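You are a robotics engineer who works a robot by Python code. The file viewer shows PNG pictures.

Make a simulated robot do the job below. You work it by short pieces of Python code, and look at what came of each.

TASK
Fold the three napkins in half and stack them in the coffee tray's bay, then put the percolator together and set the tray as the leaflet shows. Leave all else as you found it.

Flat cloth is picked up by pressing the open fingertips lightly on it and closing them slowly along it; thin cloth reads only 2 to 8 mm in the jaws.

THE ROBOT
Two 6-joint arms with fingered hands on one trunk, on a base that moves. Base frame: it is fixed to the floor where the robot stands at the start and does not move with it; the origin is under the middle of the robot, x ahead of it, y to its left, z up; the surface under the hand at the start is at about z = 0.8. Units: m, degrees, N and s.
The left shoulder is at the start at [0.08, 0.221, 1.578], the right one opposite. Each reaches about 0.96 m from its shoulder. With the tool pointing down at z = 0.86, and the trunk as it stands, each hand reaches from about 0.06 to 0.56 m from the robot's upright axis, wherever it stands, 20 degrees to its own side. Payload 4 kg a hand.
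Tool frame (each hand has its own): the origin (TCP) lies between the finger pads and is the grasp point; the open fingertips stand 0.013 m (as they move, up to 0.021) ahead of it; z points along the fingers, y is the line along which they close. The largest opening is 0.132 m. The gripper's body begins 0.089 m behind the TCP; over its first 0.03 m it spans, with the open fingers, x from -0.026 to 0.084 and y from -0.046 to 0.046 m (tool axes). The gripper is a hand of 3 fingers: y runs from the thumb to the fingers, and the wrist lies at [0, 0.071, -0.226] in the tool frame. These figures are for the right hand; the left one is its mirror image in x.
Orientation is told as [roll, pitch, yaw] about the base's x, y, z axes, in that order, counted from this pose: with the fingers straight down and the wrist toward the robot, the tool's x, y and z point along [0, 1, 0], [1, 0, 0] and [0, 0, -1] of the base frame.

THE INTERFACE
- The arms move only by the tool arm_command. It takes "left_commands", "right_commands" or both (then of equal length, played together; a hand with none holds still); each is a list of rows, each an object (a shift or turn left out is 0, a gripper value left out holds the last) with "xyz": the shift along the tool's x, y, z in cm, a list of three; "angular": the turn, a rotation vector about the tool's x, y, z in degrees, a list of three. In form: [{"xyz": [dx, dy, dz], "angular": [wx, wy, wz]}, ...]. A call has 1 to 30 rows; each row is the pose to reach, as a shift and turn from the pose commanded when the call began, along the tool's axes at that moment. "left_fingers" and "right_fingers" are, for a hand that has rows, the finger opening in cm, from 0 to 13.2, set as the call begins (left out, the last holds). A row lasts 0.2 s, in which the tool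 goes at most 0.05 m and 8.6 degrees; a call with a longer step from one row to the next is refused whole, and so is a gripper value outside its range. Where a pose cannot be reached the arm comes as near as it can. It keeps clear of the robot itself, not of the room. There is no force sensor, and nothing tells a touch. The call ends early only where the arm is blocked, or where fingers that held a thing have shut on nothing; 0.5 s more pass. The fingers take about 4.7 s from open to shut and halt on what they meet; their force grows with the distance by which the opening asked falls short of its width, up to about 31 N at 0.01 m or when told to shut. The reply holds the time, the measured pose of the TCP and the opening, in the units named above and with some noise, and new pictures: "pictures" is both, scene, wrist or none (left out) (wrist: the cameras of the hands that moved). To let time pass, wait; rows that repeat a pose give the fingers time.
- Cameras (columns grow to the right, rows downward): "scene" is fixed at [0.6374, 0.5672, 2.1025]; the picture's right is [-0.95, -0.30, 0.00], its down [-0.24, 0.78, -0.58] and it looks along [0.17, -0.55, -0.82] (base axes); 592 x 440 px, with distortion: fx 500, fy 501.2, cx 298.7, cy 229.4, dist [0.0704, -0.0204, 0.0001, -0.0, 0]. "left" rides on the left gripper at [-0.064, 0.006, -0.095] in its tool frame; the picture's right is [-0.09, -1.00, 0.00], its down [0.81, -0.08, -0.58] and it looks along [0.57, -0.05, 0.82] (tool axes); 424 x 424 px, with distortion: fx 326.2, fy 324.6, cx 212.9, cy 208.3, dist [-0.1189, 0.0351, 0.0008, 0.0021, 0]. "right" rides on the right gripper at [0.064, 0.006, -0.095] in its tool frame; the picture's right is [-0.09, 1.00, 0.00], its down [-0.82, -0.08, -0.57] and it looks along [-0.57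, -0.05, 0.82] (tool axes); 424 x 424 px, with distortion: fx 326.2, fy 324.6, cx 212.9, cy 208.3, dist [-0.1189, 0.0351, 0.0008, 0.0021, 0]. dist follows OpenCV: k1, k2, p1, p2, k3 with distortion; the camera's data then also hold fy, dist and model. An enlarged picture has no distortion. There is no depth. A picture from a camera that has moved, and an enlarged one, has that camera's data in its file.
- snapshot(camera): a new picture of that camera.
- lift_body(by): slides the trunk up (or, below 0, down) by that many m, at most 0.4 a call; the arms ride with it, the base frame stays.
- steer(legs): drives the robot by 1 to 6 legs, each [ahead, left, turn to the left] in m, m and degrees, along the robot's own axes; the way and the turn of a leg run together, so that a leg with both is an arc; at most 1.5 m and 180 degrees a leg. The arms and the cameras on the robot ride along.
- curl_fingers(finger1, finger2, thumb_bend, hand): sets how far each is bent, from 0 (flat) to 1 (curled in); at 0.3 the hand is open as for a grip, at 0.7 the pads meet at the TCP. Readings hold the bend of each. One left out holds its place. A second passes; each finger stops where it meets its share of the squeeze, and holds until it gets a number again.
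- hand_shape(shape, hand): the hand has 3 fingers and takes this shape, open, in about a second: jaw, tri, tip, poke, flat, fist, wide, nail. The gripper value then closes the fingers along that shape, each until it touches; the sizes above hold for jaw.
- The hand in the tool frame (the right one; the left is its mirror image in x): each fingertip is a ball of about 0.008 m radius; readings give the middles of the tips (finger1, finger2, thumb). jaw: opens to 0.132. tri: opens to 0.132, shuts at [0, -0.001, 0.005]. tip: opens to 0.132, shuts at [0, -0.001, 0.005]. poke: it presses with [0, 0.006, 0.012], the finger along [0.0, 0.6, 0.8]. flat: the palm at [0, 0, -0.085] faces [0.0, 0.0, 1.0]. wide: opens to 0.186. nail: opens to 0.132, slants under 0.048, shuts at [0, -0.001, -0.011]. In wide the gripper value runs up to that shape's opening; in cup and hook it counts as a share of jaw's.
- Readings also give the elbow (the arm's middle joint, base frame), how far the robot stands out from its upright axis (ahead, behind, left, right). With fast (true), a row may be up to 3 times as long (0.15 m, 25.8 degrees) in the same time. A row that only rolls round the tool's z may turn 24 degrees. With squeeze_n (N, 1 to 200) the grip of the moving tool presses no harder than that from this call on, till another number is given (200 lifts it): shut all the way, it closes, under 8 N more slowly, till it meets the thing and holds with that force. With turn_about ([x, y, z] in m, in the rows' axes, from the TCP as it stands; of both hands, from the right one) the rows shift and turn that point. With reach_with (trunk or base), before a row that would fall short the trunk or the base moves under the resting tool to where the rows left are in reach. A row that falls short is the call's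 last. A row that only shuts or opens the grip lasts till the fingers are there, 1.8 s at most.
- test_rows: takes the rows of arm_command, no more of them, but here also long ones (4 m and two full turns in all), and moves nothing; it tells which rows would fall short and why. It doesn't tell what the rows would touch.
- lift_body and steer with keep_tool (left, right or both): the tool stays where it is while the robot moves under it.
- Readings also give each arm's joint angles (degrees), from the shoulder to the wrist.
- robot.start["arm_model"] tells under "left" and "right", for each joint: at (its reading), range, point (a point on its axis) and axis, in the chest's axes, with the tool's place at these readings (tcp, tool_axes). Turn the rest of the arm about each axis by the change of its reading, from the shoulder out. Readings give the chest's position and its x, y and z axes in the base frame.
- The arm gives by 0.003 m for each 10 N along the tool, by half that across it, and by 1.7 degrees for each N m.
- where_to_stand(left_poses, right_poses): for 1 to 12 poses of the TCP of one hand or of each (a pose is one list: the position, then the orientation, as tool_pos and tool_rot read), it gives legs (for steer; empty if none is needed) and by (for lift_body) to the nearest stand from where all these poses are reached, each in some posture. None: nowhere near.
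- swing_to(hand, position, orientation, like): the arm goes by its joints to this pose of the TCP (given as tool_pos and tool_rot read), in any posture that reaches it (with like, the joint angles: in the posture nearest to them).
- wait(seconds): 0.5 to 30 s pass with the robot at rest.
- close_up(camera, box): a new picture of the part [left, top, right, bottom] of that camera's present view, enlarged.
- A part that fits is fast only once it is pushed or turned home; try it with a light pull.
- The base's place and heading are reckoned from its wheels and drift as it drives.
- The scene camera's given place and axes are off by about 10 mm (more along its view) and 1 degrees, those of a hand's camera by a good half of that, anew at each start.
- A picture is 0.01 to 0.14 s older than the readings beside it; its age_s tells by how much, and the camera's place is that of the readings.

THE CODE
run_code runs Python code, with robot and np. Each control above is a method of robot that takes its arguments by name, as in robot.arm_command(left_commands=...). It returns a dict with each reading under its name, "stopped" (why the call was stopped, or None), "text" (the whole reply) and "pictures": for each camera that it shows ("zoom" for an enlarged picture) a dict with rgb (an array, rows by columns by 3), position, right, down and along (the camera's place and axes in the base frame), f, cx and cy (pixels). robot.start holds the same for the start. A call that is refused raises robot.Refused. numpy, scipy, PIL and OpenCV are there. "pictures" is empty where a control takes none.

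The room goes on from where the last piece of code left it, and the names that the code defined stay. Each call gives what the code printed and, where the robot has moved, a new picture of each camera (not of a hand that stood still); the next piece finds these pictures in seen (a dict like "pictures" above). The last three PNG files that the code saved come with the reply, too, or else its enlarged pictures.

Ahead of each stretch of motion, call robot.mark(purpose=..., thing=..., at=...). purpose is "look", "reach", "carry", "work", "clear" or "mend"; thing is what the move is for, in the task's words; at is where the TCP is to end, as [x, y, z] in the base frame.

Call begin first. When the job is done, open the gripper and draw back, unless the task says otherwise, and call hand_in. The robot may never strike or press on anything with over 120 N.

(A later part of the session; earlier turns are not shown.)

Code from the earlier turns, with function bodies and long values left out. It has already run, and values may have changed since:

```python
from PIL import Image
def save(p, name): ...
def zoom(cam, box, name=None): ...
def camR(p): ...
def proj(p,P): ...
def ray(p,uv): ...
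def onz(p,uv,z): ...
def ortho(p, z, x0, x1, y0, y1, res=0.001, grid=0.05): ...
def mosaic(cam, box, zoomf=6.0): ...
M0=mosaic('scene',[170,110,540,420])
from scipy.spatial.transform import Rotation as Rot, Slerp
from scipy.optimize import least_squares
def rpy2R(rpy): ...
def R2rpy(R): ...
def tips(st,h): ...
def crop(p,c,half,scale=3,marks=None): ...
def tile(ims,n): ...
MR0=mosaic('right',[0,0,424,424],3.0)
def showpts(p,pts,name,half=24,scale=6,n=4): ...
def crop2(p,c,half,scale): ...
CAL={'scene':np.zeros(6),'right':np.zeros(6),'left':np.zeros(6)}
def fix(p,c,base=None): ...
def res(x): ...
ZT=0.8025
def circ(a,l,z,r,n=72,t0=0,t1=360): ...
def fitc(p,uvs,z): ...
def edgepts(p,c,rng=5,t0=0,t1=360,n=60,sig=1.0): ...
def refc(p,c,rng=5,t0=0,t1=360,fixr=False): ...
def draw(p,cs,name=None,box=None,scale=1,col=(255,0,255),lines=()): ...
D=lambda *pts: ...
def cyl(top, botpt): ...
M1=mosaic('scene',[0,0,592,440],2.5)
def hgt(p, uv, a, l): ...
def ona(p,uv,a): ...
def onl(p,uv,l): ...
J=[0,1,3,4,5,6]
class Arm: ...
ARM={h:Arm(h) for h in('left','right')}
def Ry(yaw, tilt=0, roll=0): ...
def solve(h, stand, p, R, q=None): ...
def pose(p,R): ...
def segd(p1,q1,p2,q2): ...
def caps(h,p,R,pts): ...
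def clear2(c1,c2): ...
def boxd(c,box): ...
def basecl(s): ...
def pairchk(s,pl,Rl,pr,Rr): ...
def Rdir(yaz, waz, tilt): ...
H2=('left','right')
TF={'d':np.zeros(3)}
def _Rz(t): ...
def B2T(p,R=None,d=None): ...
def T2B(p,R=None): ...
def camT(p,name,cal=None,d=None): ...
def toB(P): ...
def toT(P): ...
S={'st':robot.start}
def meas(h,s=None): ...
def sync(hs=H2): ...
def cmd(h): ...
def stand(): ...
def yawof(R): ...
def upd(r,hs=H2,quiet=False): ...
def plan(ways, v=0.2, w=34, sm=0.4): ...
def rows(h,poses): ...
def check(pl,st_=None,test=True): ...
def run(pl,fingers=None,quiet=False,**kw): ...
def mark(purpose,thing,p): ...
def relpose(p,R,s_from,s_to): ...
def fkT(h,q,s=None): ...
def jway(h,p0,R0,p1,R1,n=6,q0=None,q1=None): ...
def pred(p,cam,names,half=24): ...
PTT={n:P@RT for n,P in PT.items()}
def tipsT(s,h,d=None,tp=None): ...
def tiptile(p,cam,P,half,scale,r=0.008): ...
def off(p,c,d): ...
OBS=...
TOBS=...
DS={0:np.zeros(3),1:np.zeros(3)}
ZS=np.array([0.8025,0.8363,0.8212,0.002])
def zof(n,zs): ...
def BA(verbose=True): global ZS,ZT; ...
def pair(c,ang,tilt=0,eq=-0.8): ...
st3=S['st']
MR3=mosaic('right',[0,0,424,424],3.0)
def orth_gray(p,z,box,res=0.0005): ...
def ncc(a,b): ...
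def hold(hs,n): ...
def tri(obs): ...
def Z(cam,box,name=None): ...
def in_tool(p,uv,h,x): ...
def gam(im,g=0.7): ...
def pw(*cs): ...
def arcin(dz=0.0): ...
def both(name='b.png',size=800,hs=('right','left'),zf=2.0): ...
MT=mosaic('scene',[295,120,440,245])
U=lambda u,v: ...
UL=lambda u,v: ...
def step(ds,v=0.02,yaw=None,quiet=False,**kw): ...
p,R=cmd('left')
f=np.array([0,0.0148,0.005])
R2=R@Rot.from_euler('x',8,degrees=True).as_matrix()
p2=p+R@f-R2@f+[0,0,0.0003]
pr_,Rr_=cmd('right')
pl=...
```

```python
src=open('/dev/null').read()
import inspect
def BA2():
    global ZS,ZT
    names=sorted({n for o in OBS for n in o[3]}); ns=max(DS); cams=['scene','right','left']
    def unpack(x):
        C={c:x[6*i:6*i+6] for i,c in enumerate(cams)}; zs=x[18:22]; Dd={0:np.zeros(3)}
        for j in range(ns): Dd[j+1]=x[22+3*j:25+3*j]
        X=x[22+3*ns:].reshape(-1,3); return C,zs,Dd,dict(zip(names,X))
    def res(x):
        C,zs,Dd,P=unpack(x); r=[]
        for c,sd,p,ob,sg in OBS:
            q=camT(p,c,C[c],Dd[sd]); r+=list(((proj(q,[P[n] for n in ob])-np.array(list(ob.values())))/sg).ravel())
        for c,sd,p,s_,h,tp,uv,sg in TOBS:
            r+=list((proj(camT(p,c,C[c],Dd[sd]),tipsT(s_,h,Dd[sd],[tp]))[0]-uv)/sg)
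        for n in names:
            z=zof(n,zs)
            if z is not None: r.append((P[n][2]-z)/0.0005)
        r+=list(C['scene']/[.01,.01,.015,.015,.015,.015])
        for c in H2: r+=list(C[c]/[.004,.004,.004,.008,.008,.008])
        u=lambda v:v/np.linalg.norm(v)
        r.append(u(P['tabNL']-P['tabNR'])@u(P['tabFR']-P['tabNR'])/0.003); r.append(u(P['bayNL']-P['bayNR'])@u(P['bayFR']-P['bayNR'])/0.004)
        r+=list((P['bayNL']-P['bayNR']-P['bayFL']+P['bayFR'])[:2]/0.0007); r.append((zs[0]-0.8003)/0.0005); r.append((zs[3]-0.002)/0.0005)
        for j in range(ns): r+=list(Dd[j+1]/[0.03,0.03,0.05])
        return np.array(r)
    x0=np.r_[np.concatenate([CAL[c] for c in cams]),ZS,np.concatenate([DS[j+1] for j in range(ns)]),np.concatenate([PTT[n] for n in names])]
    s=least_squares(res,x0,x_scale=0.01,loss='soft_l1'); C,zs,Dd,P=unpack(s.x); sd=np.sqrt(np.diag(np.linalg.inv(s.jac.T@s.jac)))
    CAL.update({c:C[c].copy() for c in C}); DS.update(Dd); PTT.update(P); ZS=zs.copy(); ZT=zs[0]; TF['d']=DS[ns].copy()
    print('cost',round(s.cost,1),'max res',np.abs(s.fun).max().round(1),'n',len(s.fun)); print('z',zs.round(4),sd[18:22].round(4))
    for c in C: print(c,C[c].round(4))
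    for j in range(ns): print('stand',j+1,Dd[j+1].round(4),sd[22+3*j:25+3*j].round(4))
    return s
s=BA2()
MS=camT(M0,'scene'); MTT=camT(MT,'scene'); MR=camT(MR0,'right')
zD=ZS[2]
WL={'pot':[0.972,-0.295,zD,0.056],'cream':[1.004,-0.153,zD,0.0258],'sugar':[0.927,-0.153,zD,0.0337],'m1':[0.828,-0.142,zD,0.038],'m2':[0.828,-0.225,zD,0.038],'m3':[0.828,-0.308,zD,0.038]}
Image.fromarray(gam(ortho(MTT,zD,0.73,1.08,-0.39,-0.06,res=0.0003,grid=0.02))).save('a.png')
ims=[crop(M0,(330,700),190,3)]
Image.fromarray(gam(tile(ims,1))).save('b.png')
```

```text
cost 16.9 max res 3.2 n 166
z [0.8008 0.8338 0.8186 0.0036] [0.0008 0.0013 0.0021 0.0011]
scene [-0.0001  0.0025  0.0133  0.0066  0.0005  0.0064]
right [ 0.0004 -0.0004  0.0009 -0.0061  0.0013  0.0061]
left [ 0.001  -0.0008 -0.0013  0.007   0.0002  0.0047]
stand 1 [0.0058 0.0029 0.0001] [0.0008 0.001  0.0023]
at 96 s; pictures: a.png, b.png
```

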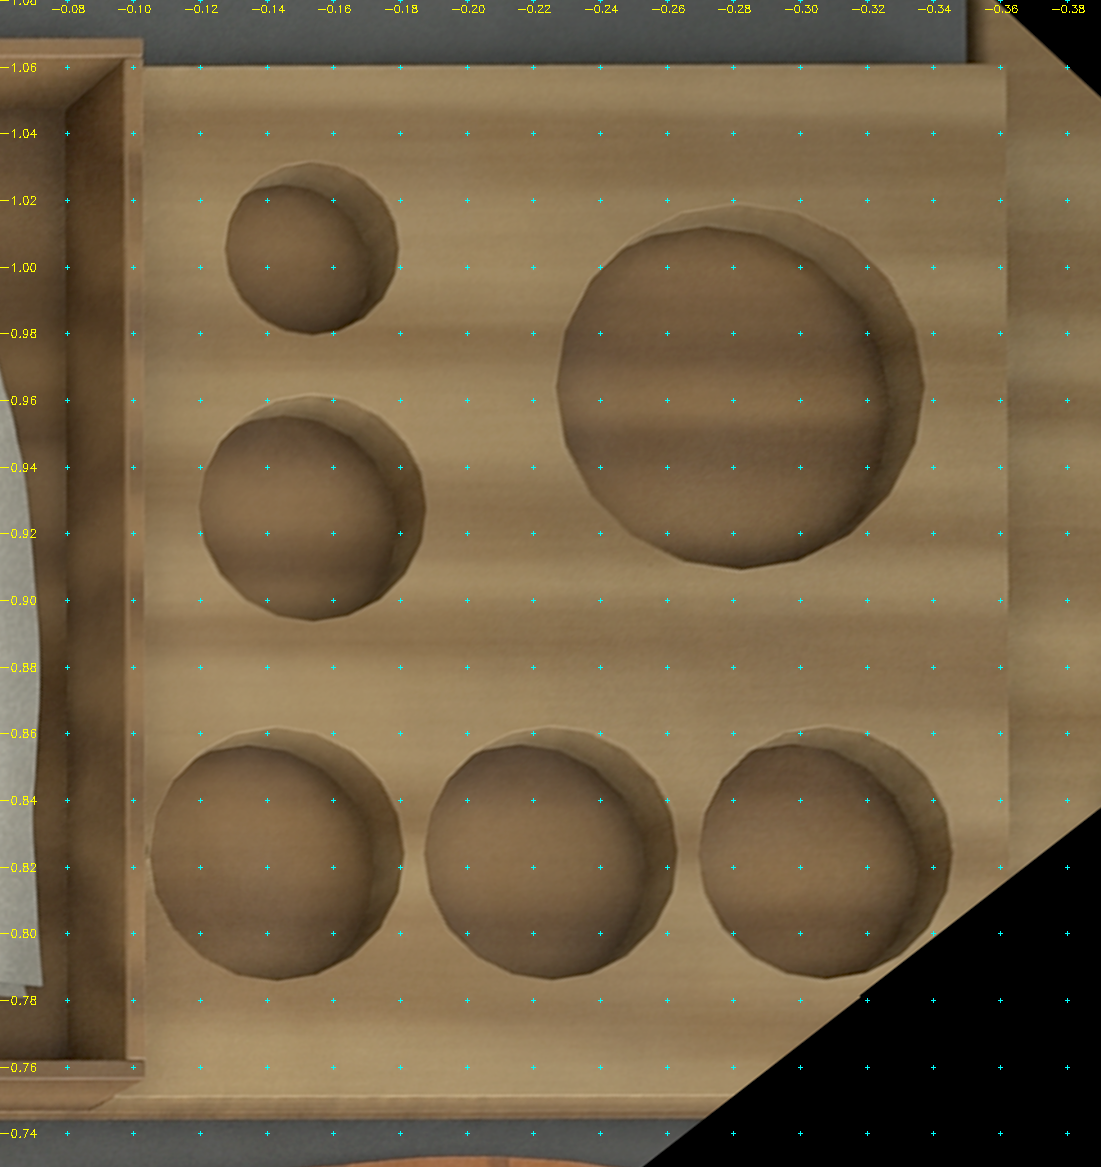

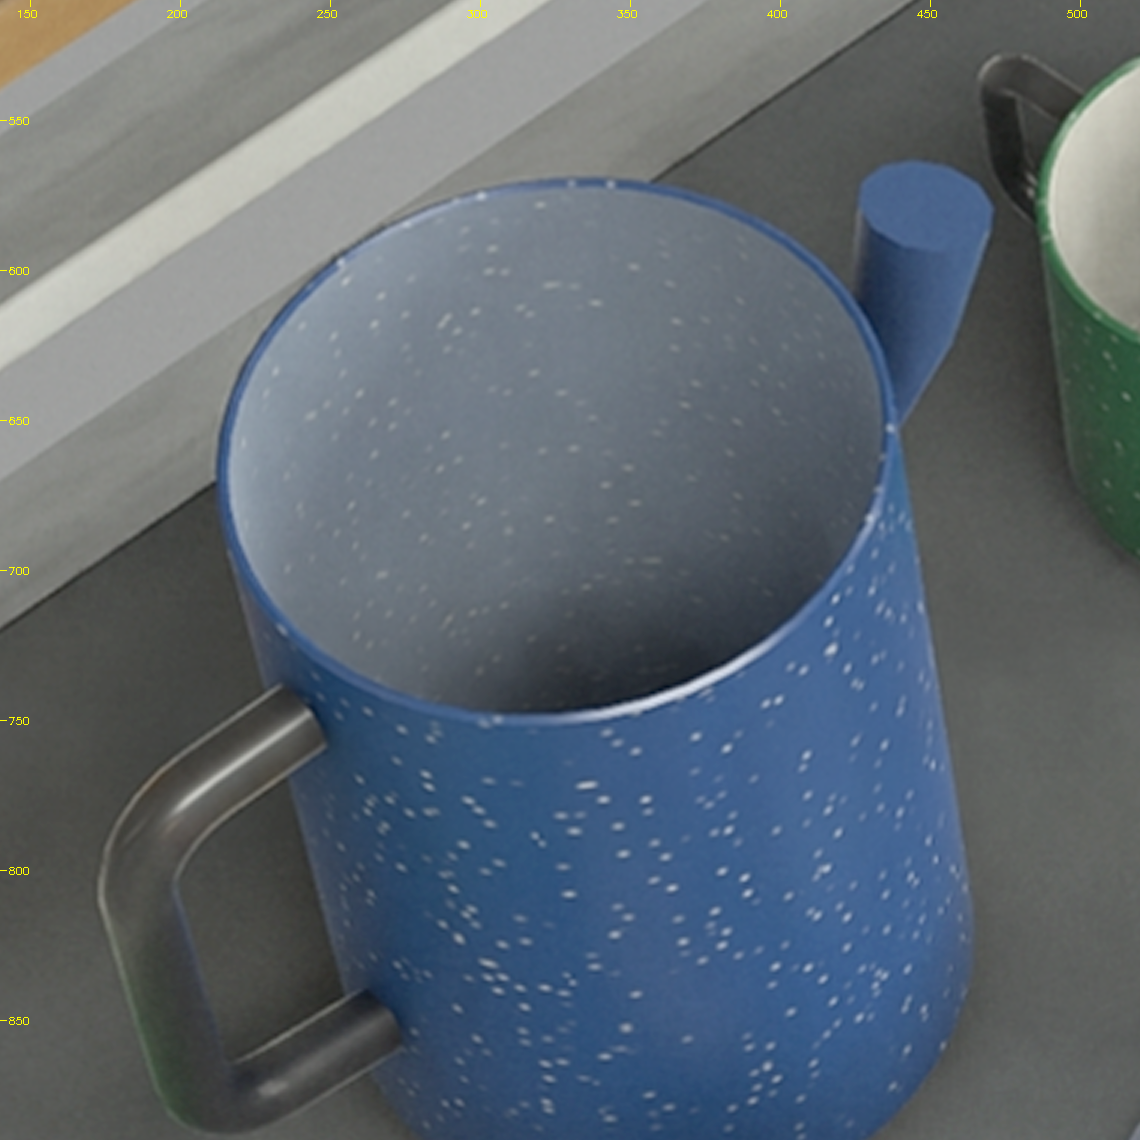

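```python
WL={'pot':[0.9642,-0.2822,zD,0.0548],'cream':[1.0057,-0.1535,zD,0.0258],'sugar':[0.928,-0.1537,zD,0.0338],'m1':[0.8242,-0.143,zD,0.038],'m2':[0.8243,-0.2252,zD,0.038],'m3':[0.8243,-0.3077,zD,0.038]}
A_=lambda *p:np.array(p,float)/2.5+[150,400]; B_=lambda *p:np.array(p,float)/2.5+[620,420]; C_=lambda *p:np.array(p,float)/2.5+[300,730]
OB={}
OB['pot']=cyl(A_((156,665),(450,422),(723,625),(430,879)),A_((520,1291)))
OB['mugA']=cyl(A_((838,450),(1020,299),(1195,432),(1020,578)),A_((1035,770)))
OB['mugB']=cyl(B_((117,205),(290,66),(461,195),(295,335)),B_((295,530)))
OB['mugC']=cyl(B_((513,560),(695,411),(870,552),(700,702)),B_((685,893)))
OB['sugar']=cyl(B_((136,822),(298,688),(461,822),(300,956)),B_((302,1107)))
OB['cream']=cyl(B_((937,880),(1070,774),(1190,835),(1010,985)),B_((1050,1170)))
OB['basket']=cyl(C_((73,700),(320,483),(542,680),(300,891)),C_((325,1006)))
OB['stem']=fitc(MS,C_((513,495),(745,291),(976,485),(745,686)),ZT+0.002)
OB['spread']=fitc(MS,C_((461,1185),(705,967),(931,1172),(690,1394)),ZT+0.002)
OB['lid']=fitc(MS,C_((866,795),(1150,540),(1431,790),(1150,1037)),ZT+0.012)
OB['slid']=fitc(MS,B_((585,1245),(752,1103),(918,1245),(752,1388)),ZT+0.008)
for n in OB: print(n,OB[n].round(4),'h',round(OB[n][2]-ZT,4))
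def azim(P): d=P[1]-P[0]; return round(np.degrees(np.arctan2(d[1],d[0])),1)
print('pot handle',azim(onz(MS,[(243,748),(202,776)],0.925)),azim(onz(MS,[(268,848),(222,873)],0.84)))
for z in (0.92,0.93,0.94): P=onz(MS,[(449,579),(185,805)],z); print(z,(P-OB['pot'][:3]).round(3).tolist())
for n,uv in (('mugA',A_((812,335))),('mugB',B_((103,78))),('mugC',B_((492,422)))):
    for z in (0.853,0.858): P=onz(MS,uv,z)[0]-OB[n][:3]; print(n,z,P.round(3),round(np.degrees(np.arctan2(P[1],P[0]))))
P=onz(MS,B_((1190,982)),OB['cream'][2])[0]-OB['cream'][:3]; print('lip',P.round(3),np.degrees(np.arctan2(P[1],P[0])))
print('lid knob top',hgt(MS,C_((1148,700))[0],*OB['lid'][:2]),'base',hgt(MS,C_((1148,755))[0],*OB['lid'][:2]))
print('slid knob top',hgt(MS,B_((755,1198))[0],*OB['slid'][:2]),'base',hgt(MS,B_((753,1237))[0],*OB['slid'][:2]))
print('spread top',hgt(MS,C_((692,1148))[0],*OB['spread'][:2]),'basket tube',hgt(MS,C_((308,684))[0],*OB['basket'][:2]))
print('stem top',hgt(MS,C_((706,93))[0],*OB['stem'][:2]),'collar',hgt(MS,C_((727,300))[0],*OB['stem'][:2]))
M1c=camT(M1,'scene')
for l in (0.485,0.495): a=onl(M1c,(475,490),l); print(a,onl(M1c,(478,501),l),onl(M1c,(357,378),l),onz(M1c,(808,273),a[2]).round(3))
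print(onz(MS,D((610,394),(637,374),(583,380),(80,765),(106,745),(50,745)),ZT).round(3))
zoom('scene',[130,140,210,215],'a.png')
```

```text
pot [1.0302 0.3868 0.9468 0.053 ] h 0.146
mugA [1.0437 0.2388 0.8678 0.0363] h 0.067
mugB [1.0177 0.1384 0.8683 0.0359] h 0.0675
mugC [0.8943 0.1417 0.8693 0.0362] h 0.0685
sugar [0.9068 0.2376 0.8563 0.0322] h 0.0555
cream [0.7885 0.14   0.8633 0.0267] h 0.0625
basket [0.9056 0.4415 0.8468 0.0441] h 0.046
stem [0.9038 0.3364 0.8028 0.0459] h 0.002
spread [0.796  0.4422 0.8028 0.0439] h 0.002
lid [0.7958 0.3269 0.8128 0.0543] h 0.012
slid [0.795  0.2188 0.8088 0.033 ] h 0.008
pot handle 89.2 81.6
0.92 [[0.015, -0.084, -0.027], [-0.005, 0.09, -0.027]]
0.93 [[0.008, -0.079, -0.017], [-0.011, 0.093, -0.017]]
0.94 [[0.002, -0.075, -0.007], [-0.017, 0.096, -0.007]]
mugA 0.853 [ 0.059  0.007 -0.015] 7
mugA 0.858 [ 0.055  0.009 -0.01 ] 10
mugB 0.853 [ 0.061 -0.002 -0.015] -1
mugB 0.858 [ 0.057  0.001 -0.01 ] 1
mugC 0.853 [ 0.061 -0.002 -0.016] -2
mugC 0.858 [ 0.058  0.    -0.011] 0
lip [-0.031 -0.001  0.   ] -178.96776522049768
lid knob top [0.7958 0.327  0.8452] base [0.7958 0.327  0.8239]
slid knob top [0.795  0.2188 0.8261] base [0.7948 0.2186 0.8114]
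spread top [0.7961 0.4424 0.8149] basket tube [0.9055 0.4415 0.8466]
stem top [0.9043 0.3372 0.9423] collar [0.904  0.3367 0.8714]
[0.9868 0.485  1.1766] [0.9868 0.485  1.1602] [1.186  0.485  1.1715] [[0.988 0.054 1.177]]
[0.9646 0.495  1.2053] [0.9647 0.495  1.1894] [1.1576 0.495  1.2003] [[0.965 0.077 1.205]]
[[1.139 0.099 0.801]
 [1.14  0.077 0.801]
 [1.158 0.103 0.801]
 [1.136 0.482 0.801]
 [1.137 0.464 0.801]
 [1.158 0.486 0.801]]
at 96 s; pictures: a.png
```

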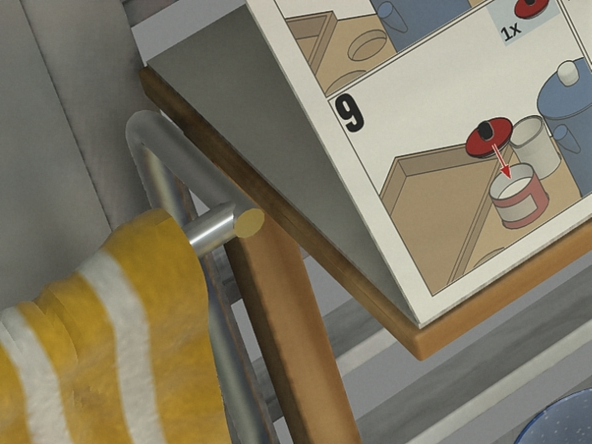

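```python
pm=camT(MR3,'right'); 
def in_tool2(s,p,uv,h,x):
    P,R=meas(h,s); o=R.T@(p['position']-P); d=R.T@ray(p,uv)[0]; return (o+d*(x-o[0])/d[0]).round(4)
f3=MR3['rgb'].shape[1]/800; f3y=MR3['rgb'].shape[0]/800
print('w=.06 distal',in_tool2(st3,pm,(712*f3,309*f3y),'right',0.021),in_tool2(st3,pm,(682*f3,425*f3y),'right',-0.003),'thumb',in_tool2(st3,pm,(150*f3,455*f3y),'right',0.0))
pm=camT(mosaic('right',[0,0,424,424],2.0),'right'); s_=S['st']
print('w=.013',in_tool2(s_,pm,U(578,310),'right',0.021),in_tool2(s_,pm,U(760,420),'right',0.022),'thumb',in_tool2(s_,pm,U(258,440),'right',0.0),in_tool2(s_,pm,U(52,526),'right',0.011))
print('disc sizes',in_tool2(s_,pm,U(528,310),'right',0.021),in_tool2(s_,pm,U(629,317),'right',0.021),in_tool2(s_,pm,U(677,412),'right',0.022),in_tool2(s_,pm,U(133,505),'right',0.011))
SHELF=(np.array([0.968,0.068,1.178]),np.array([1.2,0.495,1.55]))
def caps(h,p,R,pts):
    p=np.array(p); sx=1 if h=='right' else -1
    sh,el,fa,wr=pts[1],pts[2],pts[3],pts[4]; palm=p+R@[0,0,-0.125]
    return [(sh,el,0.07),(el,fa,0.065),(fa,wr,0.05),(wr,wr,0.064),(wr,palm,0.05),(p+R@[sx*0.066,0,-0.1],p+R@[sx*0.05,0,-0.14],0.02)]
def lean(yaw,t): return Ry(yaw,0,t)   # t>0: wrist leans to tool -x
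print(lean(-45,30)[:,2])
PO={'pot':([1.030,0.387,0.925],Rdir(138,-132,45)),'potup':([1.0,0.35,1.01],Rdir(138,-132,45)),'potW':([0.964,-0.282,0.93],Rdir(45,135,45)),
'stem':([0.904,0.336,0.935],Ry(-110)),'stemW':([0.964,-0.282,1.105],Ry(-150)),'bask':([0.906,0.4415,0.845],Ry(-100)),'baskW':([0.964,-0.282,0.925],Ry(-150)),'spr':([0.796,0.442,0.816],Ry(-95)),
'cr':([0.7885,0.14,0.852],Ry(115)),'crW':([1.006,-0.1535,0.858],Ry(115)),'su':([0.907,0.238,0.847],Ry(135)),'suW':([0.928,-0.154,0.853],Ry(135)),
'mC':([0.894,0.142,0.86],lean(-70,0)),'m3':([0.824,-0.308,0.866],lean(110,0)),'mB':([1.018,0.138,0.86],lean(-47,28)),'m2':([0.824,-0.225,0.866],lean(133,28)),'mA':([1.044,0.239,0.86],lean(-36,28)),'m1':([0.824,-0.143,0.866],lean(136,28))}
print(' '*30+''.join('%7s'%n for n in PO))
for s in ([0.29,0.11,29.5],[0.28,0.10,22],[0.28,0.063,15],[0.25,0.12,35],[0.3,0.1,35]):
  for cz in (1.36,1.42,1.48):
    ss=np.array(s+[cz]); o=''
    for n,(p,R) in PO.items():
        q,e,m,pts=solve('right',ss,p,R); sh=boxd(caps('right',p,R,pts),SHELF)
        o+='%7s'%(('%d'%m+('/%d'%(sh*100) if sh<0.06 else '')) if e<1e-3 else 'x')
    print('%-24s'%str(s+[cz]),'%.2f'%basecl(ss),o)
```

```text
w=.06 distal [ 0.021   0.0496 -0.0149] [-0.003   0.0501 -0.0136] thumb [ 0.     -0.0468 -0.0156]
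w=.013 [ 0.021   0.03   -0.0122] [ 0.022   0.0421 -0.0439] thumb [ 0.     -0.0269 -0.0138] [ 0.011  -0.0456 -0.043 ]
disc sizes [ 0.021   0.0222 -0.0109] [ 0.021   0.0368 -0.0158] [ 0.022   0.034  -0.0415] [ 0.011  -0.0358 -0.04  ]
[ 0.35355339  0.35355339 -0.8660254 ]
                                  pot  potup   potW   stem  stemW   bask  baskW    spr     cr    crW     su    suW     mC     m3     mB     m2     mA     m1
[0.29, 0.11, 29.5, 1.36] 0.06      52   39/3     17   21/2      1     32     20     28     -1     30     16     26    6/4     27     11     12   15/5     19
[0.29, 0.11, 29.5, 1.42] 0.06      59   46/3     23   24/2      7     38     28     32      6     38     24     30   13/4     31     18     19   23/5     26
[0.29, 0.11, 29.5, 1.48] 0.06      54   54/3     28   28/2     13     14     36     40     13     47     32     35   21/4     36     26     27      x     33
[0.28, 0.1, 22, 1.36]    0.05      55   42/3     14   21/2      4     37     24     30      0     30     19     31   10/4     31     16     17   22/5     18
[0.28, 0.1, 22, 1.42]    0.05      52   49/3     19   25/2     10      x     31     36      6     38     27     35   17/4     37     23     23      x     25
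[0.28, 0.1, 22, 1.48]    0.05      35   56/3     25   29/2     17      x     39     21     14     47     36     40   25/4     42     32     31      x     32
[0.28, 0.063, 15, 1.36]  0.07      41   45/3     10   21/2      6      x     27     34      0     29     23     34   15/4     27     22     20      x     14
[0.28, 0.063, 15, 1.42]  0.07      17   52/3     14   25/2     12      x     34      x      6     37     32     42   23/4     36     30     27      x     21
[0.28, 0.063, 15, 1.48]  0.07       x   55/3     20   30/2     19      x     43      x     14     44      x     48   31/4     44      x     34      x     28
[0.25, 0.12, 35, 1.36]   0.10      55   42/3     20   24/2      4     36     23     32      2     34     19     24    5/4     26     10     11   15/5     16
[0.25, 0.12, 35, 1.42]   0.10      62   49/3     26   28/2     10     42     30     37      9     42     27     27   12/4     30     17     18   24/4     23
[0.25, 0.12, 35, 1.48]   0.10      53   57/3     31   32/2     16     11     38     44     17     51     35     32   20/4     35     26     25      x     31
[0.3, 0.1, 35, 1.36]     0.07      50   37/3     18   19/2      0     30     18     25     -2     29     14     24    5/4     24      9     11   12/5     18
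[0.3, 0.1, 35, 1.42]     0.07      57   45/3     23   22/2      5     35     26     30      5     37     22     28   12/4     28     16     18   20/5     25
[0.3, 0.1, 35, 1.48]     0.07      61   52/3     29   26/2     11     36     33     36     12     46     30     33   20/4     33     23     25   29/4     32
at 96 s; pictures: 668_zoom.png, 669_zoom.png, 670_zoom.png
```

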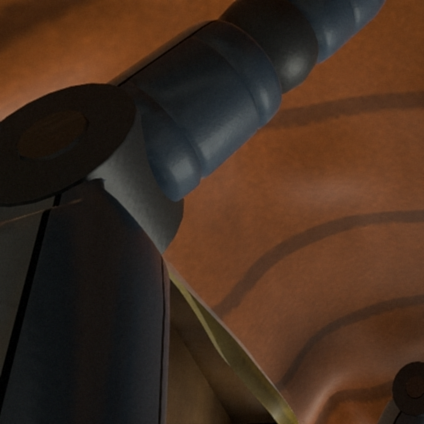

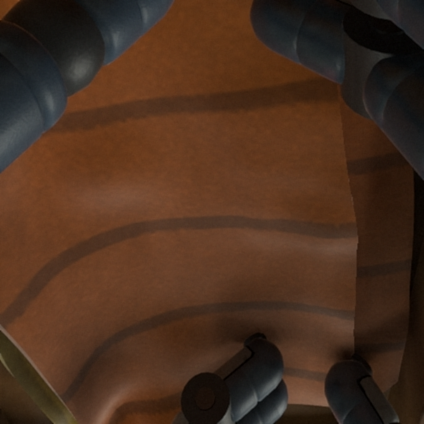

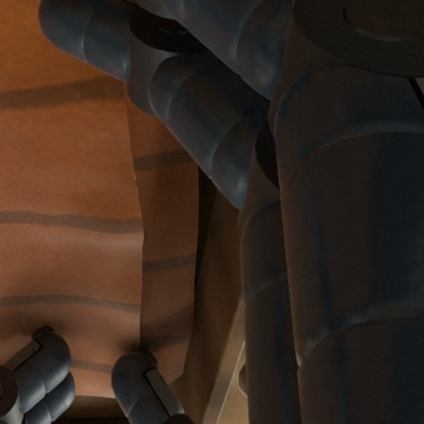

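```python
sync()
ST2=np.array([0.30,0.105,34,1.44]); s1=stand(); print(s1)
Rpot=Rdir(138.5,-131.5,45)
wr=relpose([0.82,0.18,1.05],Rpot,ST2,s1); wl=relpose([0.347,0.571,0.90],Ry(34+90),ST2,s1)
print(wr[0],wl[0])
pL,RL=cmd('left'); pR,RR=cmd('right')
l0=(pL+[-0.003,0.003,0.03],RL,0.06); l1=(pL+[-0.03,0.03,0.10],RL); r0=(pR+[-0.003,0,0.03],RR,0.06); r1=(pR+[-0.04,-0.01,0.10],RR)
Wl=[l0,l1]+[(np.array(p),Ry(y,t)) for p,y,t in (([0.72,0.08,0.94],95,4),([0.65,0.18,0.94],97,2),([0.59,0.28,0.94],99,0),([0.54,0.37,0.94],101,0),([0.50,0.44,0.94],103,0))]+[wl]
Wr=[r0,r1]+jway('right',*r1,*wr,n=6)
print(np.round([w[0] for w in Wr],3))
pl=plan({'left':Wl,'right':Wr},w=38); check(pl)
```

```text
[ 0.28146431  0.06212997 14.88642722  1.4776    ]
[ 0.79735556 -0.03727438  1.0876    ] [0.47846112 0.48705027 0.9376    ]
[[ 0.999 -0.03   0.855]
 [ 0.962 -0.04   0.925]
 [ 0.989 -0.051  0.929]
 [ 0.996 -0.041  0.963]
 [ 0.973 -0.017  1.006]
 [ 0.923  0.003  1.041]
 [ 0.86  -0.     1.064]
 [ 0.797 -0.037  1.088]]
left rows 36 joint margin -15@35 ik 0.0024 shelf 0.110 dq 13 q [  44.  -11.  118.   37. -130.   64.]
right rows 36 joint margin -118@35 ik 0.0047 shelf 0.095 dq 30 q [  -5.   96. -116.  215.  -72. -290.]
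arms clear 0.035@4
left hand would fall short: row 13, 14, 15, 16, 17, 18 (row 13: joint 5 at its end (1 is at the shoulder); short by 0.011 m and 0.0 degrees; no clear posture reaches the last pose from here; it does with the base 0.0 m ahead and 0.2 to the left; it does with the tool turned by [29.0, -7.0, 0.0] degrees about the base axes; with reach_with the robot looks for a place from which the rows are in reach)
right hand would fall short: row 16, 17, 18 (row 16: joint 5 at its end (1 is at the shoulder); short by 0.026 m and 288.0 degrees; another posture of the arm reaches the last pose; with reach_with the robot looks for a place from which the rows are in reach)
left fingertips at the last pose, as now bent (base frame): [[0.663, 0.201, 0.931], [0.639, 0.206, 0.931], [0.644, 0.175, 0.933]]
right fingertips at the last pose, as now bent (base frame): [[0.661, -0.411, 1.076], [0.679, -0.41, 1.092], [0.669, -0.441, 1.085]]
at 96 s; pictures: scene
```

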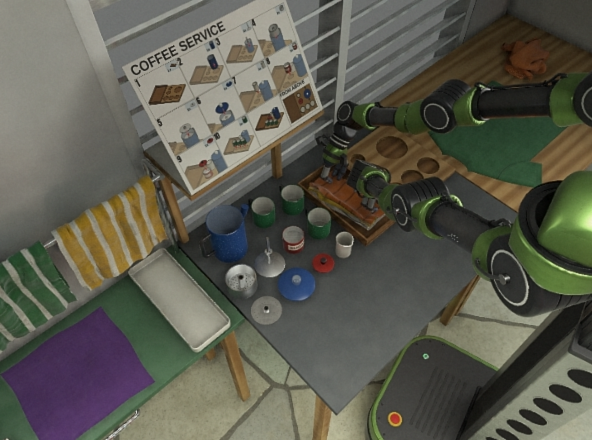

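```python
_solve0=solve
def solve(h,stand_,p,R,q=None):
    if q is not None: return _solve0(h,stand_,p,R,q)
    Rz=_Rz(np.radians(stand_[2])); c=np.array([stand_[0],stand_[1],stand_[3]]); w=Rz.T@(np.array(p)+R@[0,0.071,-0.226]-c); A=ARM[h]
    az=np.degrees(np.arctan2(w[1]-A.pt[0][1],w[0]-A.pt[0][0]))*(1 if h=='left' else -1); best=None
    for q6 in (-130,-50,50,130):
        for q4 in (-35,35):
            o=_solve0(h,stand_,p,R,np.array([az,10,80,q4,-80,q6])); qq=o[0]
            ok=o[1]<1e-3 and qq[4]<0 and abs(qq[3])<120 and qq[2]>12 and abs(qq[5])<180
            sc=(ok,-o[1] if not ok else o[2])
            if best is None or sc>best[0]: best=(sc,o)
            if ok: return o
    return best[1]
print(solve('right',s1,*wr)[:3],solve('right',s1,*r1)[:3])
qLp=np.array([18,-14,104,28,-80,120.]); wl=fkT('left',qLp); print(wl[0],wl[1][:,2],relpose(*wl,s1,ST2)[0])
Wl=[l0,l1]+jway('left',*l1,*wl,n=6,q1=qLp); Wr=[r0,r1]+jway('right',*r1,*wr,n=6)
print(np.round([w[0] for w in Wl],3)); print(np.round([w[0] for w in Wr],3))
pl=plan({'left':Wl,'right':Wr},w=38); check(pl)
```

```text
(array([ -5.3074871 , -20.84892742, 139.7784639 , -34.94047683,
       -72.9673306 , -86.16661607]), np.float64(3.905599902123527e-08), np.float64(7.22153610302027)) (array([ 12.59273758,  26.6873689 ,  67.95171292,  39.35095036,
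       -93.26172953,  93.83075548]), np.float64(6.726255938699643e-06), np.float64(21.738270469165457))
[0.56087416 0.42055617 0.83427121] [-0.21079809 -0.00564058 -0.97751335] [0.44664267 0.5351571  0.79667121]
[[ 0.828 -0.048  0.857]
 [ 0.801 -0.021  0.927]
 [ 0.861  0.048  0.863]
 [ 0.876  0.142  0.811]
 [ 0.845  0.241  0.777]
 [ 0.775  0.328  0.766]
 [ 0.676  0.391  0.785]
 [ 0.561  0.421  0.834]]
[[ 0.999 -0.03   0.855]
 [ 0.962 -0.04   0.925]
 [ 0.989 -0.051  0.929]
 [ 0.996 -0.041  0.963]
 [ 0.973 -0.017  1.006]
 [ 0.923  0.003  1.041]
 [ 0.86  -0.     1.064]
 [ 0.797 -0.037  1.088]]
left rows 36 joint margin 12@0 ik 0.0024 shelf 0.095 dq 13 q [ 18. -14. 104.  28. -80. 120.]
right rows 36 joint margin -118@35 ik 0.0044 shelf 0.095 dq 30 q [  -5.   96. -116.  215.  -72. -290.]
arms clear 0.028@6
right hand would fall short: row 16, 17, 18 (row 16: joint 5 at its end (1 is at the shoulder); short by 0.026 m and 288.0 degrees; another posture of the arm reaches the last pose; with reach_with the robot looks for a place from which the rows are in reach)
left fingertips at the last pose, as now bent (base frame): [[0.688, 0.11, 0.83], [0.668, 0.096, 0.832], [0.694, 0.079, 0.827]]
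right fingertips at the last pose, as now bent (base frame): [[0.661, -0.411, 1.076], [0.679, -0.41, 1.092], [0.669, -0.441, 1.085]]
at 96 s; pictures: scene
```

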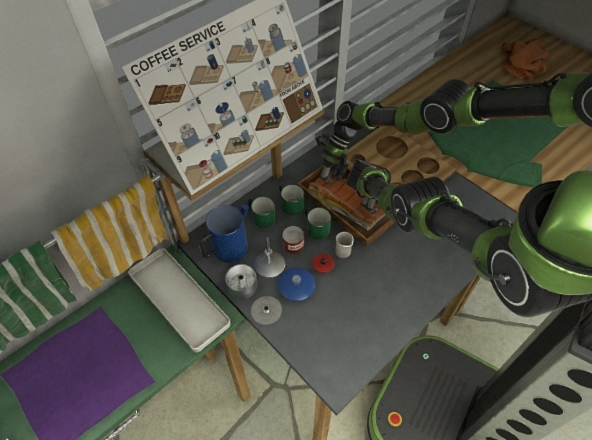

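```python
print(S['st']['right_joint angles'],S['st']['left_joint angles'])
def handsph(h,w):
    # spheres (x,y,z,r) of the hand in tool axes at opening w
    yt=w/2+0.008; yd=np.interp(w,[0,0.013,0.06,0.132],[0.0254,0.030,0.050,0.074]); zd=np.interp(w,[0,0.06,0.132],[-0.0125,-0.0145,-0.019])
    ym=np.interp(w,[0,0.013,0.06,0.132],[0.0415,0.044,0.055,0.066]); zm=np.interp(w,[0,0.06,0.132],[-0.042,-0.047,-0.052])
    out=[]
    for x,sg in ((0.012,1),(-0.012,1),(0,-1)):
        P=np.array([[x,sg*yt,0.005,0.008],[x,sg*yd,zd,0.0085],[x,sg*ym,zm,0.0105],[x,sg*0.033,-0.095,0.012]])
        for i in range(3):
            for t in np.linspace(0,1,5,endpoint=False): out.append(P[i]*(1-t)+P[i+1]*t)
    sx=1 if h=='right' else -1
    for t in np.linspace(0,2*np.pi,10,endpoint=False): out.append([0.028*np.cos(t),0.028*np.sin(t),-0.108,0.02])
    out+=[[sx*0.068,0.006,-0.103,0.017],[sx*0.055,0.006,-0.125,0.015],[0,0.01,-0.14,0.05],[0,0.04,-0.18,0.05],[0,0.071,-0.226,0.064]]
    return np.array(out)
def cylo(c,z0=None): return ('c',c[0],c[1],c[3],ZT if z0 is None else z0,c[2])
def capo(a,b,r): return ('s',np.array(a,float),np.array(b,float),r)
def potparts(a,l,z0,az,lid=False):
    u=np.array([np.cos(np.radians(az)),np.sin(np.radians(az)),0]); c=np.array([a,l,z0]); Zv=np.array([0,0,1.])
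    o=[('c' if lid else 't',a,l,0.0545 if lid else 0.053,z0,z0+(0.152 if lid else 0.146)),capo(c+0.053*u+0.122*Zv,c+0.088*u+0.122*Zv,0.008),capo(c+0.092*u+0.118*Zv,c+0.092*u+0.04*Zv,0.008),capo(c-0.05*u+0.085*Zv,c-0.076*u+0.127*Zv,0.0115)]
    if lid: o.append(('c',a,l,0.013,z0,z0+0.183))
    return o
def mugparts(a,l,z0,az):
    u=np.array([np.cos(np.radians(az)),np.sin(np.radians(az)),0]); c=np.array([a,l,z0]); Zv=np.array([0,0,1.])
    return [('c',a,l,0.036,z0,z0+0.068),capo(c+0.036*u+0.054*Zv,c+0.058*u+0.054*Zv,0.005),capo(c+0.058*u+0.054*Zv,c+0.058*u+0.018*Zv,0.005)]
WORLD={'table':[('b',[0.466,-1.3,0.7],[1.17,0.496,ZT])],'green':[('b',[0.79,0.5,0.7],[1.3,1.5,0.83])],'shelf':[('b',*SHELF)],'legs':[('b',[1.135,0.075,0.8],[1.16,0.10,1.18]),('b',[1.135,0.462,0.8],[1.16,0.487,1.18])],'wall':[('b',[1.17,-1.3,0],[1.4,1.5,2])],
'tray':[('b',[0.75,-0.362,0.8],[1.06,-0.09,0.819]),('b',[0.75,-0.092,0.8],[1.06,0.08,0.834])],'napkins':[('b',[0.78,-0.01,0.8],[1.04,0.06,0.86])],
'pot':potparts(*OB['pot'][:2],ZT,93.5),'mugA':mugparts(*OB['mugA'][:2],ZT,8),'mugB':mugparts(*OB['mugB'][:2],ZT,0),'mugC':mugparts(*OB['mugC'][:2],ZT,-1),
'sugar':[cylo(OB['sugar'])],'cream':[cylo(OB['cream'])],'basket':[('t',*OB['basket'][:2],0.044,ZT,0.847)],'stem':[('c',*OB['stem'][:2],0.046,ZT,0.811),('c',*OB['stem'][:2],0.005,ZT,0.942),('c',*OB['stem'][:2],0.011,0.868,0.872)],
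'spread':[('c',*OB['spread'][:2],0.044,ZT,0.803),('c',*OB['spread'][:2],0.009,ZT,0.815)],'lid':[('c',*OB['lid'][:2],0.0545,ZT,0.82),('c',*OB['lid'][:2],0.013,ZT,0.846)],'slid':[('c',*OB['slid'][:2],0.033,ZT,0.811),('c',*OB['slid'][:2],0.009,ZT,0.826)]}
def dist(o,P):
    if o[0]=='b':
        q=np.maximum(np.array(o[1])-P,P-np.array(o[2])); return np.linalg.norm(np.maximum(q,0),axis=1)+np.minimum(q.max(1),0)
    if o[0] in 'ct':
        rr=np.hypot(P[:,0]-o[1],P[:,1]-o[2]); dr=rr-o[3] if o[0]=='c' else np.abs(rr-o[3]+0.00125)-0.00125
        q=np.c_[dr,np.maximum(o[4]-P[:,2],P[:,2]-o[5])]; return np.linalg.norm(np.maximum(q,0),axis=1)+np.minimum(q.max(1),0)
    d=o[2]-o[1]; t=((P-o[1])@d/(d@d)).clip(0,1); return np.linalg.norm(P-o[1]-t[:,None]*d,axis=1)-o[3]
HELD={}
def clearance(h,p,R,w,pts=None,skip=()):
    sp=handsph(h,w)
    if h in HELD: sp=np.vstack([sp,HELD[h]])
    P=np.array(p)+sp[:,:3]@R.T; rr=sp[:,3]
    if pts is not None:
        P=np.vstack([P,pts[2]+(pts[4]-pts[2])*np.linspace(0,1,8)[:,None]]); rr=np.r_[rr,np.linspace(0.065,0.048,8)]
    return {n:min((dist(o,P)-rr).min() for o in os) for n,os in WORLD.items() if n not in skip}
def check(pl,st_=None,test=True,w=None,skip=(),q0=None,lim=0.03):
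    s=stand() if st_ is None else st_; n=len(list(pl.values())[0]); C={}
    for h in H2:
        q=np.array(S['st'][h+'_joint angles'])[J] if (q0 is None or h!='right') else q0; ps=pl.get(h,[cmd(h)]); C[h]=[]; mm=[]; ee=[]; Q=[q]; cl={}
        ww=S['st'][h+'_gripper_width'] if w is None else w
        for i,(p,R) in enumerate(ps):
            if q[2]<25: q=q+np.array([0,-8,16,0,-8,0])
            q,e,m,pts=solve(h,s,p,R,q); mm.append(m); ee.append(e); Q.append(q); C[h].append(caps(h,p,R,pts))
            if h in pl:
                for k_,v in clearance(h,p,R,ww,pts,skip).items():
                    if v<cl.get(k_,(9,))[0]: cl[k_]=(v,i)
        if h in pl: print(h,'rows',n,'joint margin %.0f@%d'%(min(mm),np.argmin(mm)),'ik %.4f'%max(ee),'dq %.0f'%np.abs(np.diff(Q,axis=0)).max(),'q',np.round(q),'| near:',', '.join('%s %.0fmm@%d'%(k_,v[0]*1000,v[1]) for k_,v in cl.items() if v[0]<lim))
        else: C[h]=C[h]*n
    cl=[clear2(a,b) for a,b in zip(C['left'],C['right'])]
    if min(cl)<0.06: print('arms clear %.3f@%d'%(min(cl),np.argmin(cl)))
    if test:
        stp=int(np.ceil(n/30)); idx=list(range(n-1,-1,-stp))[::-1]
        print([l for l in robot.test_rows(**{h+'_commands':rows(h,[pl[h][i] for i in idx]) for h in pl})['text'].split('\n') if 'fingertips' not in l])
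wl=(np.array([0.49,0.46,0.95]),Ry(165))
Wl=[l0,l1]+[(np.array(p),Ry(y,t)) for p,y,t in (([0.73,0.07,0.945],103,4),([0.67,0.16,0.95],115,2),([0.62,0.25,0.95],127,0),([0.57,0.33,0.95],140,0),([0.53,0.40,0.95],152,0))]+[wl]
wr=relpose([0.86,0.22,1.05],Rpot,ST2,s1)
qa=solve('right',s1,*r1)[0]; qb=solve('right',s1,*wr)[0]; print(qa,qb)
Wr=[r0,r1]+jway('right',*r1,*wr,n=6,q0=qa)
print(np.round([w[0] for w in Wr],3))
pl=plan({'left':Wl,'right':Wr},w=40); check(pl)
```

```text
[11.8, 48.1, 0.0, 12.4, 43.6, -66.6, 71.4] [-40.6, 47.5, 0.0, 11.6, 58.3, -49.4, 82.2]
[ 12.59273758  26.6873689   67.95171292  39.35095036 -93.26172953
  93.83075548] [ -6.47368343 -11.39174515 132.31517213 -35.43094306 -75.17899932
 -86.5017147 ]
[[ 0.999 -0.03   0.855]
 [ 0.962 -0.04   0.925]
 [ 0.998 -0.048  0.935]
 [ 1.015 -0.034  0.974]
 [ 1.001 -0.006  1.018]
 [ 0.959  0.018  1.051]
 [ 0.904  0.02   1.07 ]
 [ 0.848 -0.013  1.088]]
left rows 34 joint margin 11@0 ik 0.0030 dq 13 q [ 42. -25. 130.  38. -91. 113.] | near: table 15mm@0, tray -18mm@0, napkins -12mm@0
right rows 34 joint margin 7@0 ik 0.0039 dq 14 q [ -6. -11. 132. -35. -75. -87.] | near: table 15mm@0, tray -18mm@0, napkins -22mm@0
arms clear 0.035@4
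["left hand would fall short: row 14, 15, 16, 17 (row 14: the arm would meet the robot's body; short by 0.031 m and 5.0 degrees; the last pose is in reach with the trunk moved by -0.05 m; with reach_with the robot looks for a place from which the rows are in reach)", 'right hand would fall short: row 15, 16, 17 (row 15: joint 5 at its end (1 is at the shoulder); short by 0.024 m and 285.0 degrees; another posture of the arm reaches the last pose; with reach_with the robot looks for a place from which the rows are in reach)']
at 96 s; pictures: scene
```

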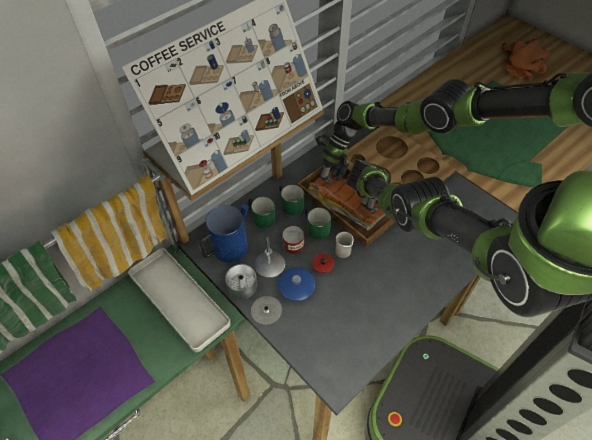

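```python
def rows(h,poses):
    p0,R0=cmd(h); out=[]; prev=np.zeros(3)
    for p,R in poses:
        v=Rot.from_matrix(R0.T@R).as_rotvec(degrees=True); n=np.linalg.norm(v)
        if n>1e-6:
            v2=v*(n-360)/n
            if np.linalg.norm(v2-prev)<np.linalg.norm(v-prev): v=v2
        prev=v; out.append({'xyz':[round(float(x),3) for x in R0.T@(p-p0)*100],'angular':[round(float(x),3) for x in v]})
    return out
wl=(np.array([0.56,0.53,0.95]),Ry(150)); print(relpose(*wl,s1,ST2)[0])
Wl=[l0,l1]+[(np.array(p),Ry(y,t)) for p,y,t in (([0.73,0.07,0.945],101,4),([0.68,0.17,0.95],110,2),([0.64,0.27,0.95],120,0),([0.61,0.36,0.95],130,0),([0.585,0.45,0.95],140,0))]+[wl]
pl=plan({'left':Wl,'right':Wr},w=40); check(pl)
```

```text
[0.40998022 0.63828121 0.9124    ]
left rows 34 joint margin 11@0 ik 0.0030 dq 13 q [  39.   -7.  115.   40. -101.  107.] | near: table 15mm@0, tray -18mm@0, napkins -12mm@0
right rows 34 joint margin 7@0 ik 0.0039 dq 14 q [ -6. -11. 132. -35. -75. -87.] | near: table 15mm@0, tray -18mm@0, napkins -22mm@0
arms clear 0.035@4
['every row is in reach']
at 96 s; pictures: scene
```

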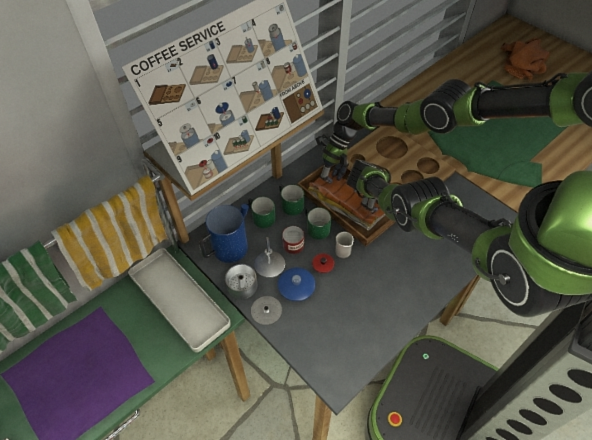

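```python
mark('clear','orange napkin',r1[0])
r=run(plan({'left':[l0,l1],'right':[r0,r1]}))
zs=Z('scene',[295,150,405,245],'a.png'); both();
```

```text
left t=97.6 [ 0.7999 -0.0201  0.9271] yaw 92.8 err mm [-1.2  0.5 -0.3] deg [ 0. -0. -0.] w 0.0122 tips [[-0.0113, 0.0153, 0.0053], [0.0121, 0.014, 0.0052], [0.0003, -0.0154, 0.0044]]
right t=97.6 [ 0.9592 -0.0409  0.9257] yaw -88.2 err mm [-2.4 -1.   0.3] deg [ 0.2  0.1 -0.4] w 0.0112 tips [[0.0121, 0.0148, 0.006], [-0.0126, 0.015, 0.0062], [0.0, -0.0144, 0.004]]
at 98 s; pictures: scene, right, left, a.png, b.png
```

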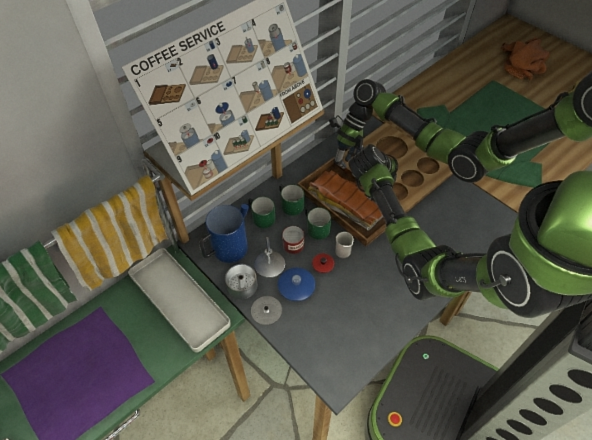

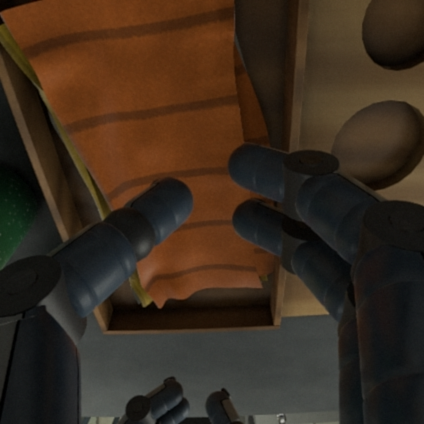

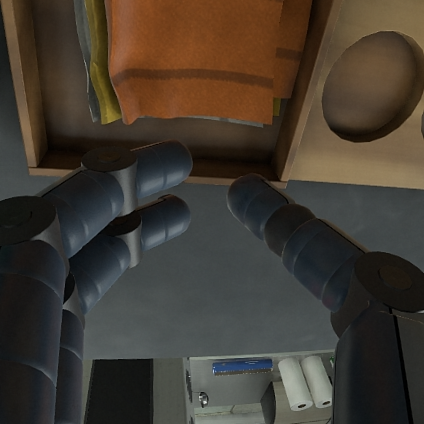

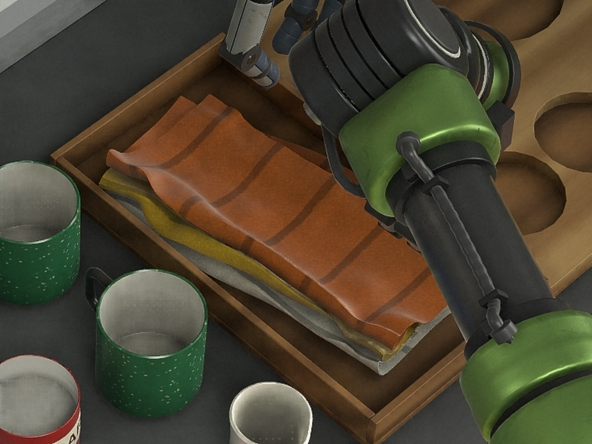

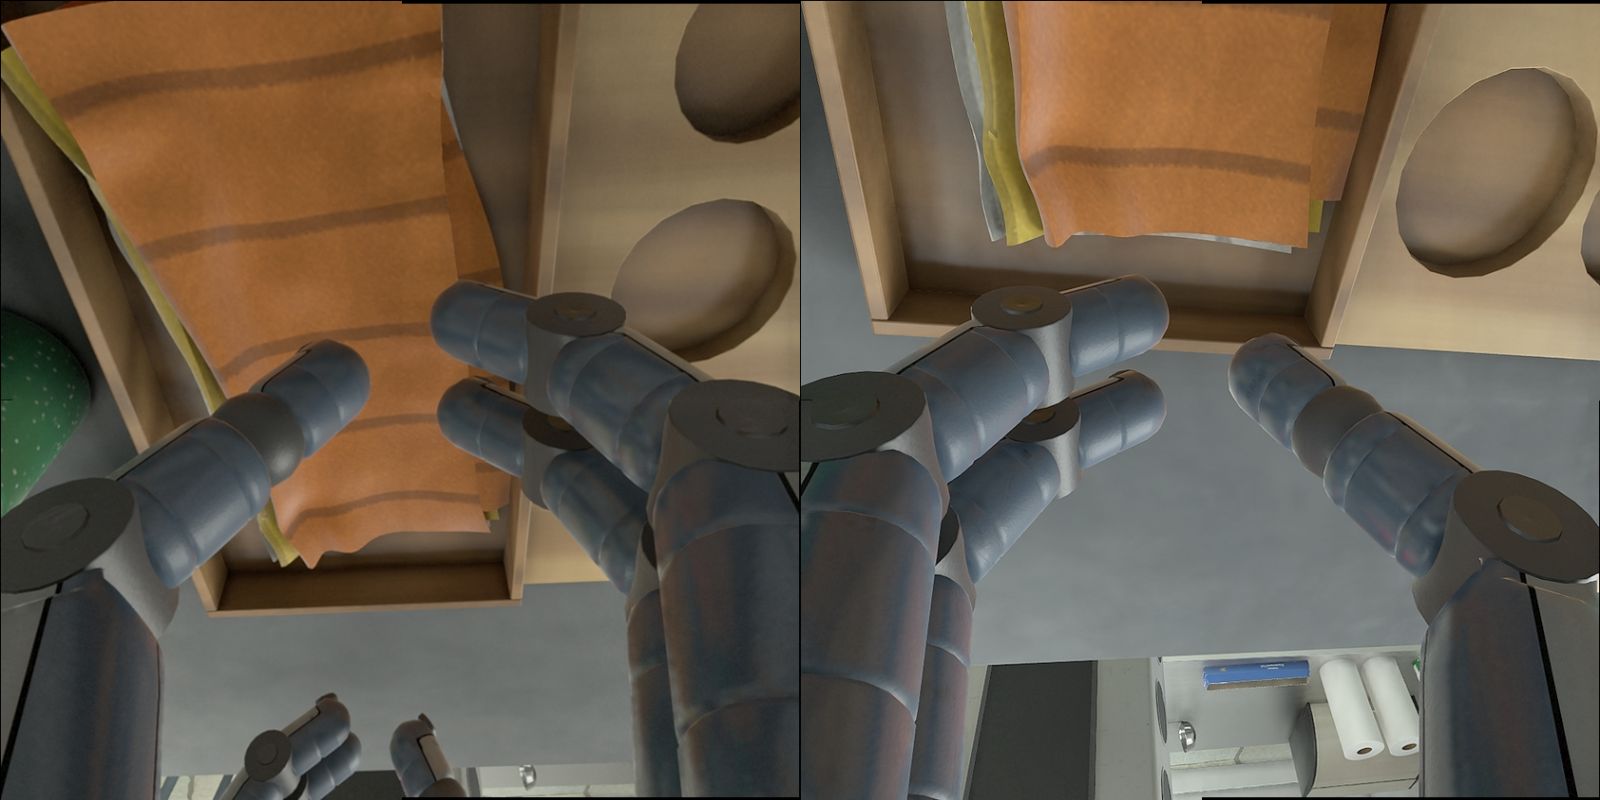

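```python
pl=plan({'left':Wl[2:],'right':Wr[2:]},w=40); check(pl,w=0.132)
mark('reach','percolator pot',[0.86,0.22,1.05])
r=run(pl,fingers=13.2)
def drive(ST):
    s=stand(); th=ST[2]-s[2]; d=np.r_[ST[:2]-s[:2],0]
    v=_Rz(-np.radians(s[2]+th/2))@d/np.sinc(np.radians(th)/2/np.pi)
    r=robot.steer(legs=[[float(v[0]),float(v[1]),float(th)]]); S['st']=r; sync(); upd(r); print(stand()); return r
if not r['stopped']:
    r=drive(ST2)
    if not r['stopped']:
        r=robot.lift_body(by=float(round(ST2[3]-stand()[3],3))); S['st']=r; sync(); upd(r); print(stand())
```

```text
left rows 30 joint margin 14@29 ik 0.0000 dq 6 q [  39.   -7.  115.   40. -101.  107.] | near: 
right rows 30 joint margin 15@29 ik 0.0000 dq 7 q [ -6. -11. 132. -35. -75. -87.] | near: 
arms clear 0.038@0
['every row is in reach']
left t=104.9 [0.5579 0.5293 0.9486] yaw 150.0 err mm [-2.1 -0.7 -1.4] deg [0.3 0.3 0. ] w 0.1312 tips [[-0.0122, 0.0746, 0.0054], [0.0117, 0.0742, 0.0048], [0.0005, -0.0753, 0.0042]]
right t=104.9 [ 0.845  -0.0135  1.0883] yaw 119.8 err mm [-3.3 -0.9  0.7] deg [-0.3 -0.4 -0.3] w 0.132 tips [[0.0118, 0.0734, 0.0059], [-0.0119, 0.075, 0.0053], [0.0005, -0.0748, 0.0042]]
left t=106.6 [0.4095 0.6339 0.9497] yaw 169.4 err mm [0. 0. 0.] deg [0. 0. 0.] w 0.1312 tips [[-0.0122, 0.0746, 0.0054], [0.0117, 0.0742, 0.0048], [0.0005, -0.0753, 0.0042]]
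right t=106.6 [0.8611 0.2164 1.0883] yaw 139.2 err mm [0. 0. 0.] deg [0. 0. 0.] w 0.132 tips [[0.0118, 0.0734, 0.0059], [-0.0119, 0.075, 0.0053], [0.0005, -0.0748, 0.0042]]
[ 0.30076272  0.10113047 34.32406214  1.4777    ]
left t=107.8 [0.4091 0.6351 0.9115] yaw 169.5 err mm [0. 0. 0.] deg [0. 0. 0.] w 0.1312 tips [[-0.0122, 0.0746, 0.0054], [0.0117, 0.0742, 0.0048], [0.0005, -0.0753, 0.0042]]
right t=107.8 [0.8607 0.2176 1.0504] yaw 139.2 err mm [0. 0. 0.] deg [0. 0. 0.] w 0.132 tips [[0.0118, 0.0734, 0.0059], [-0.0119, 0.075, 0.0053], [0.0005, -0.0748, 0.0042]]
[ 0.30022508  0.10289356 34.32977159  1.4395    ]
at 108 s; pictures: scene, right, left
```

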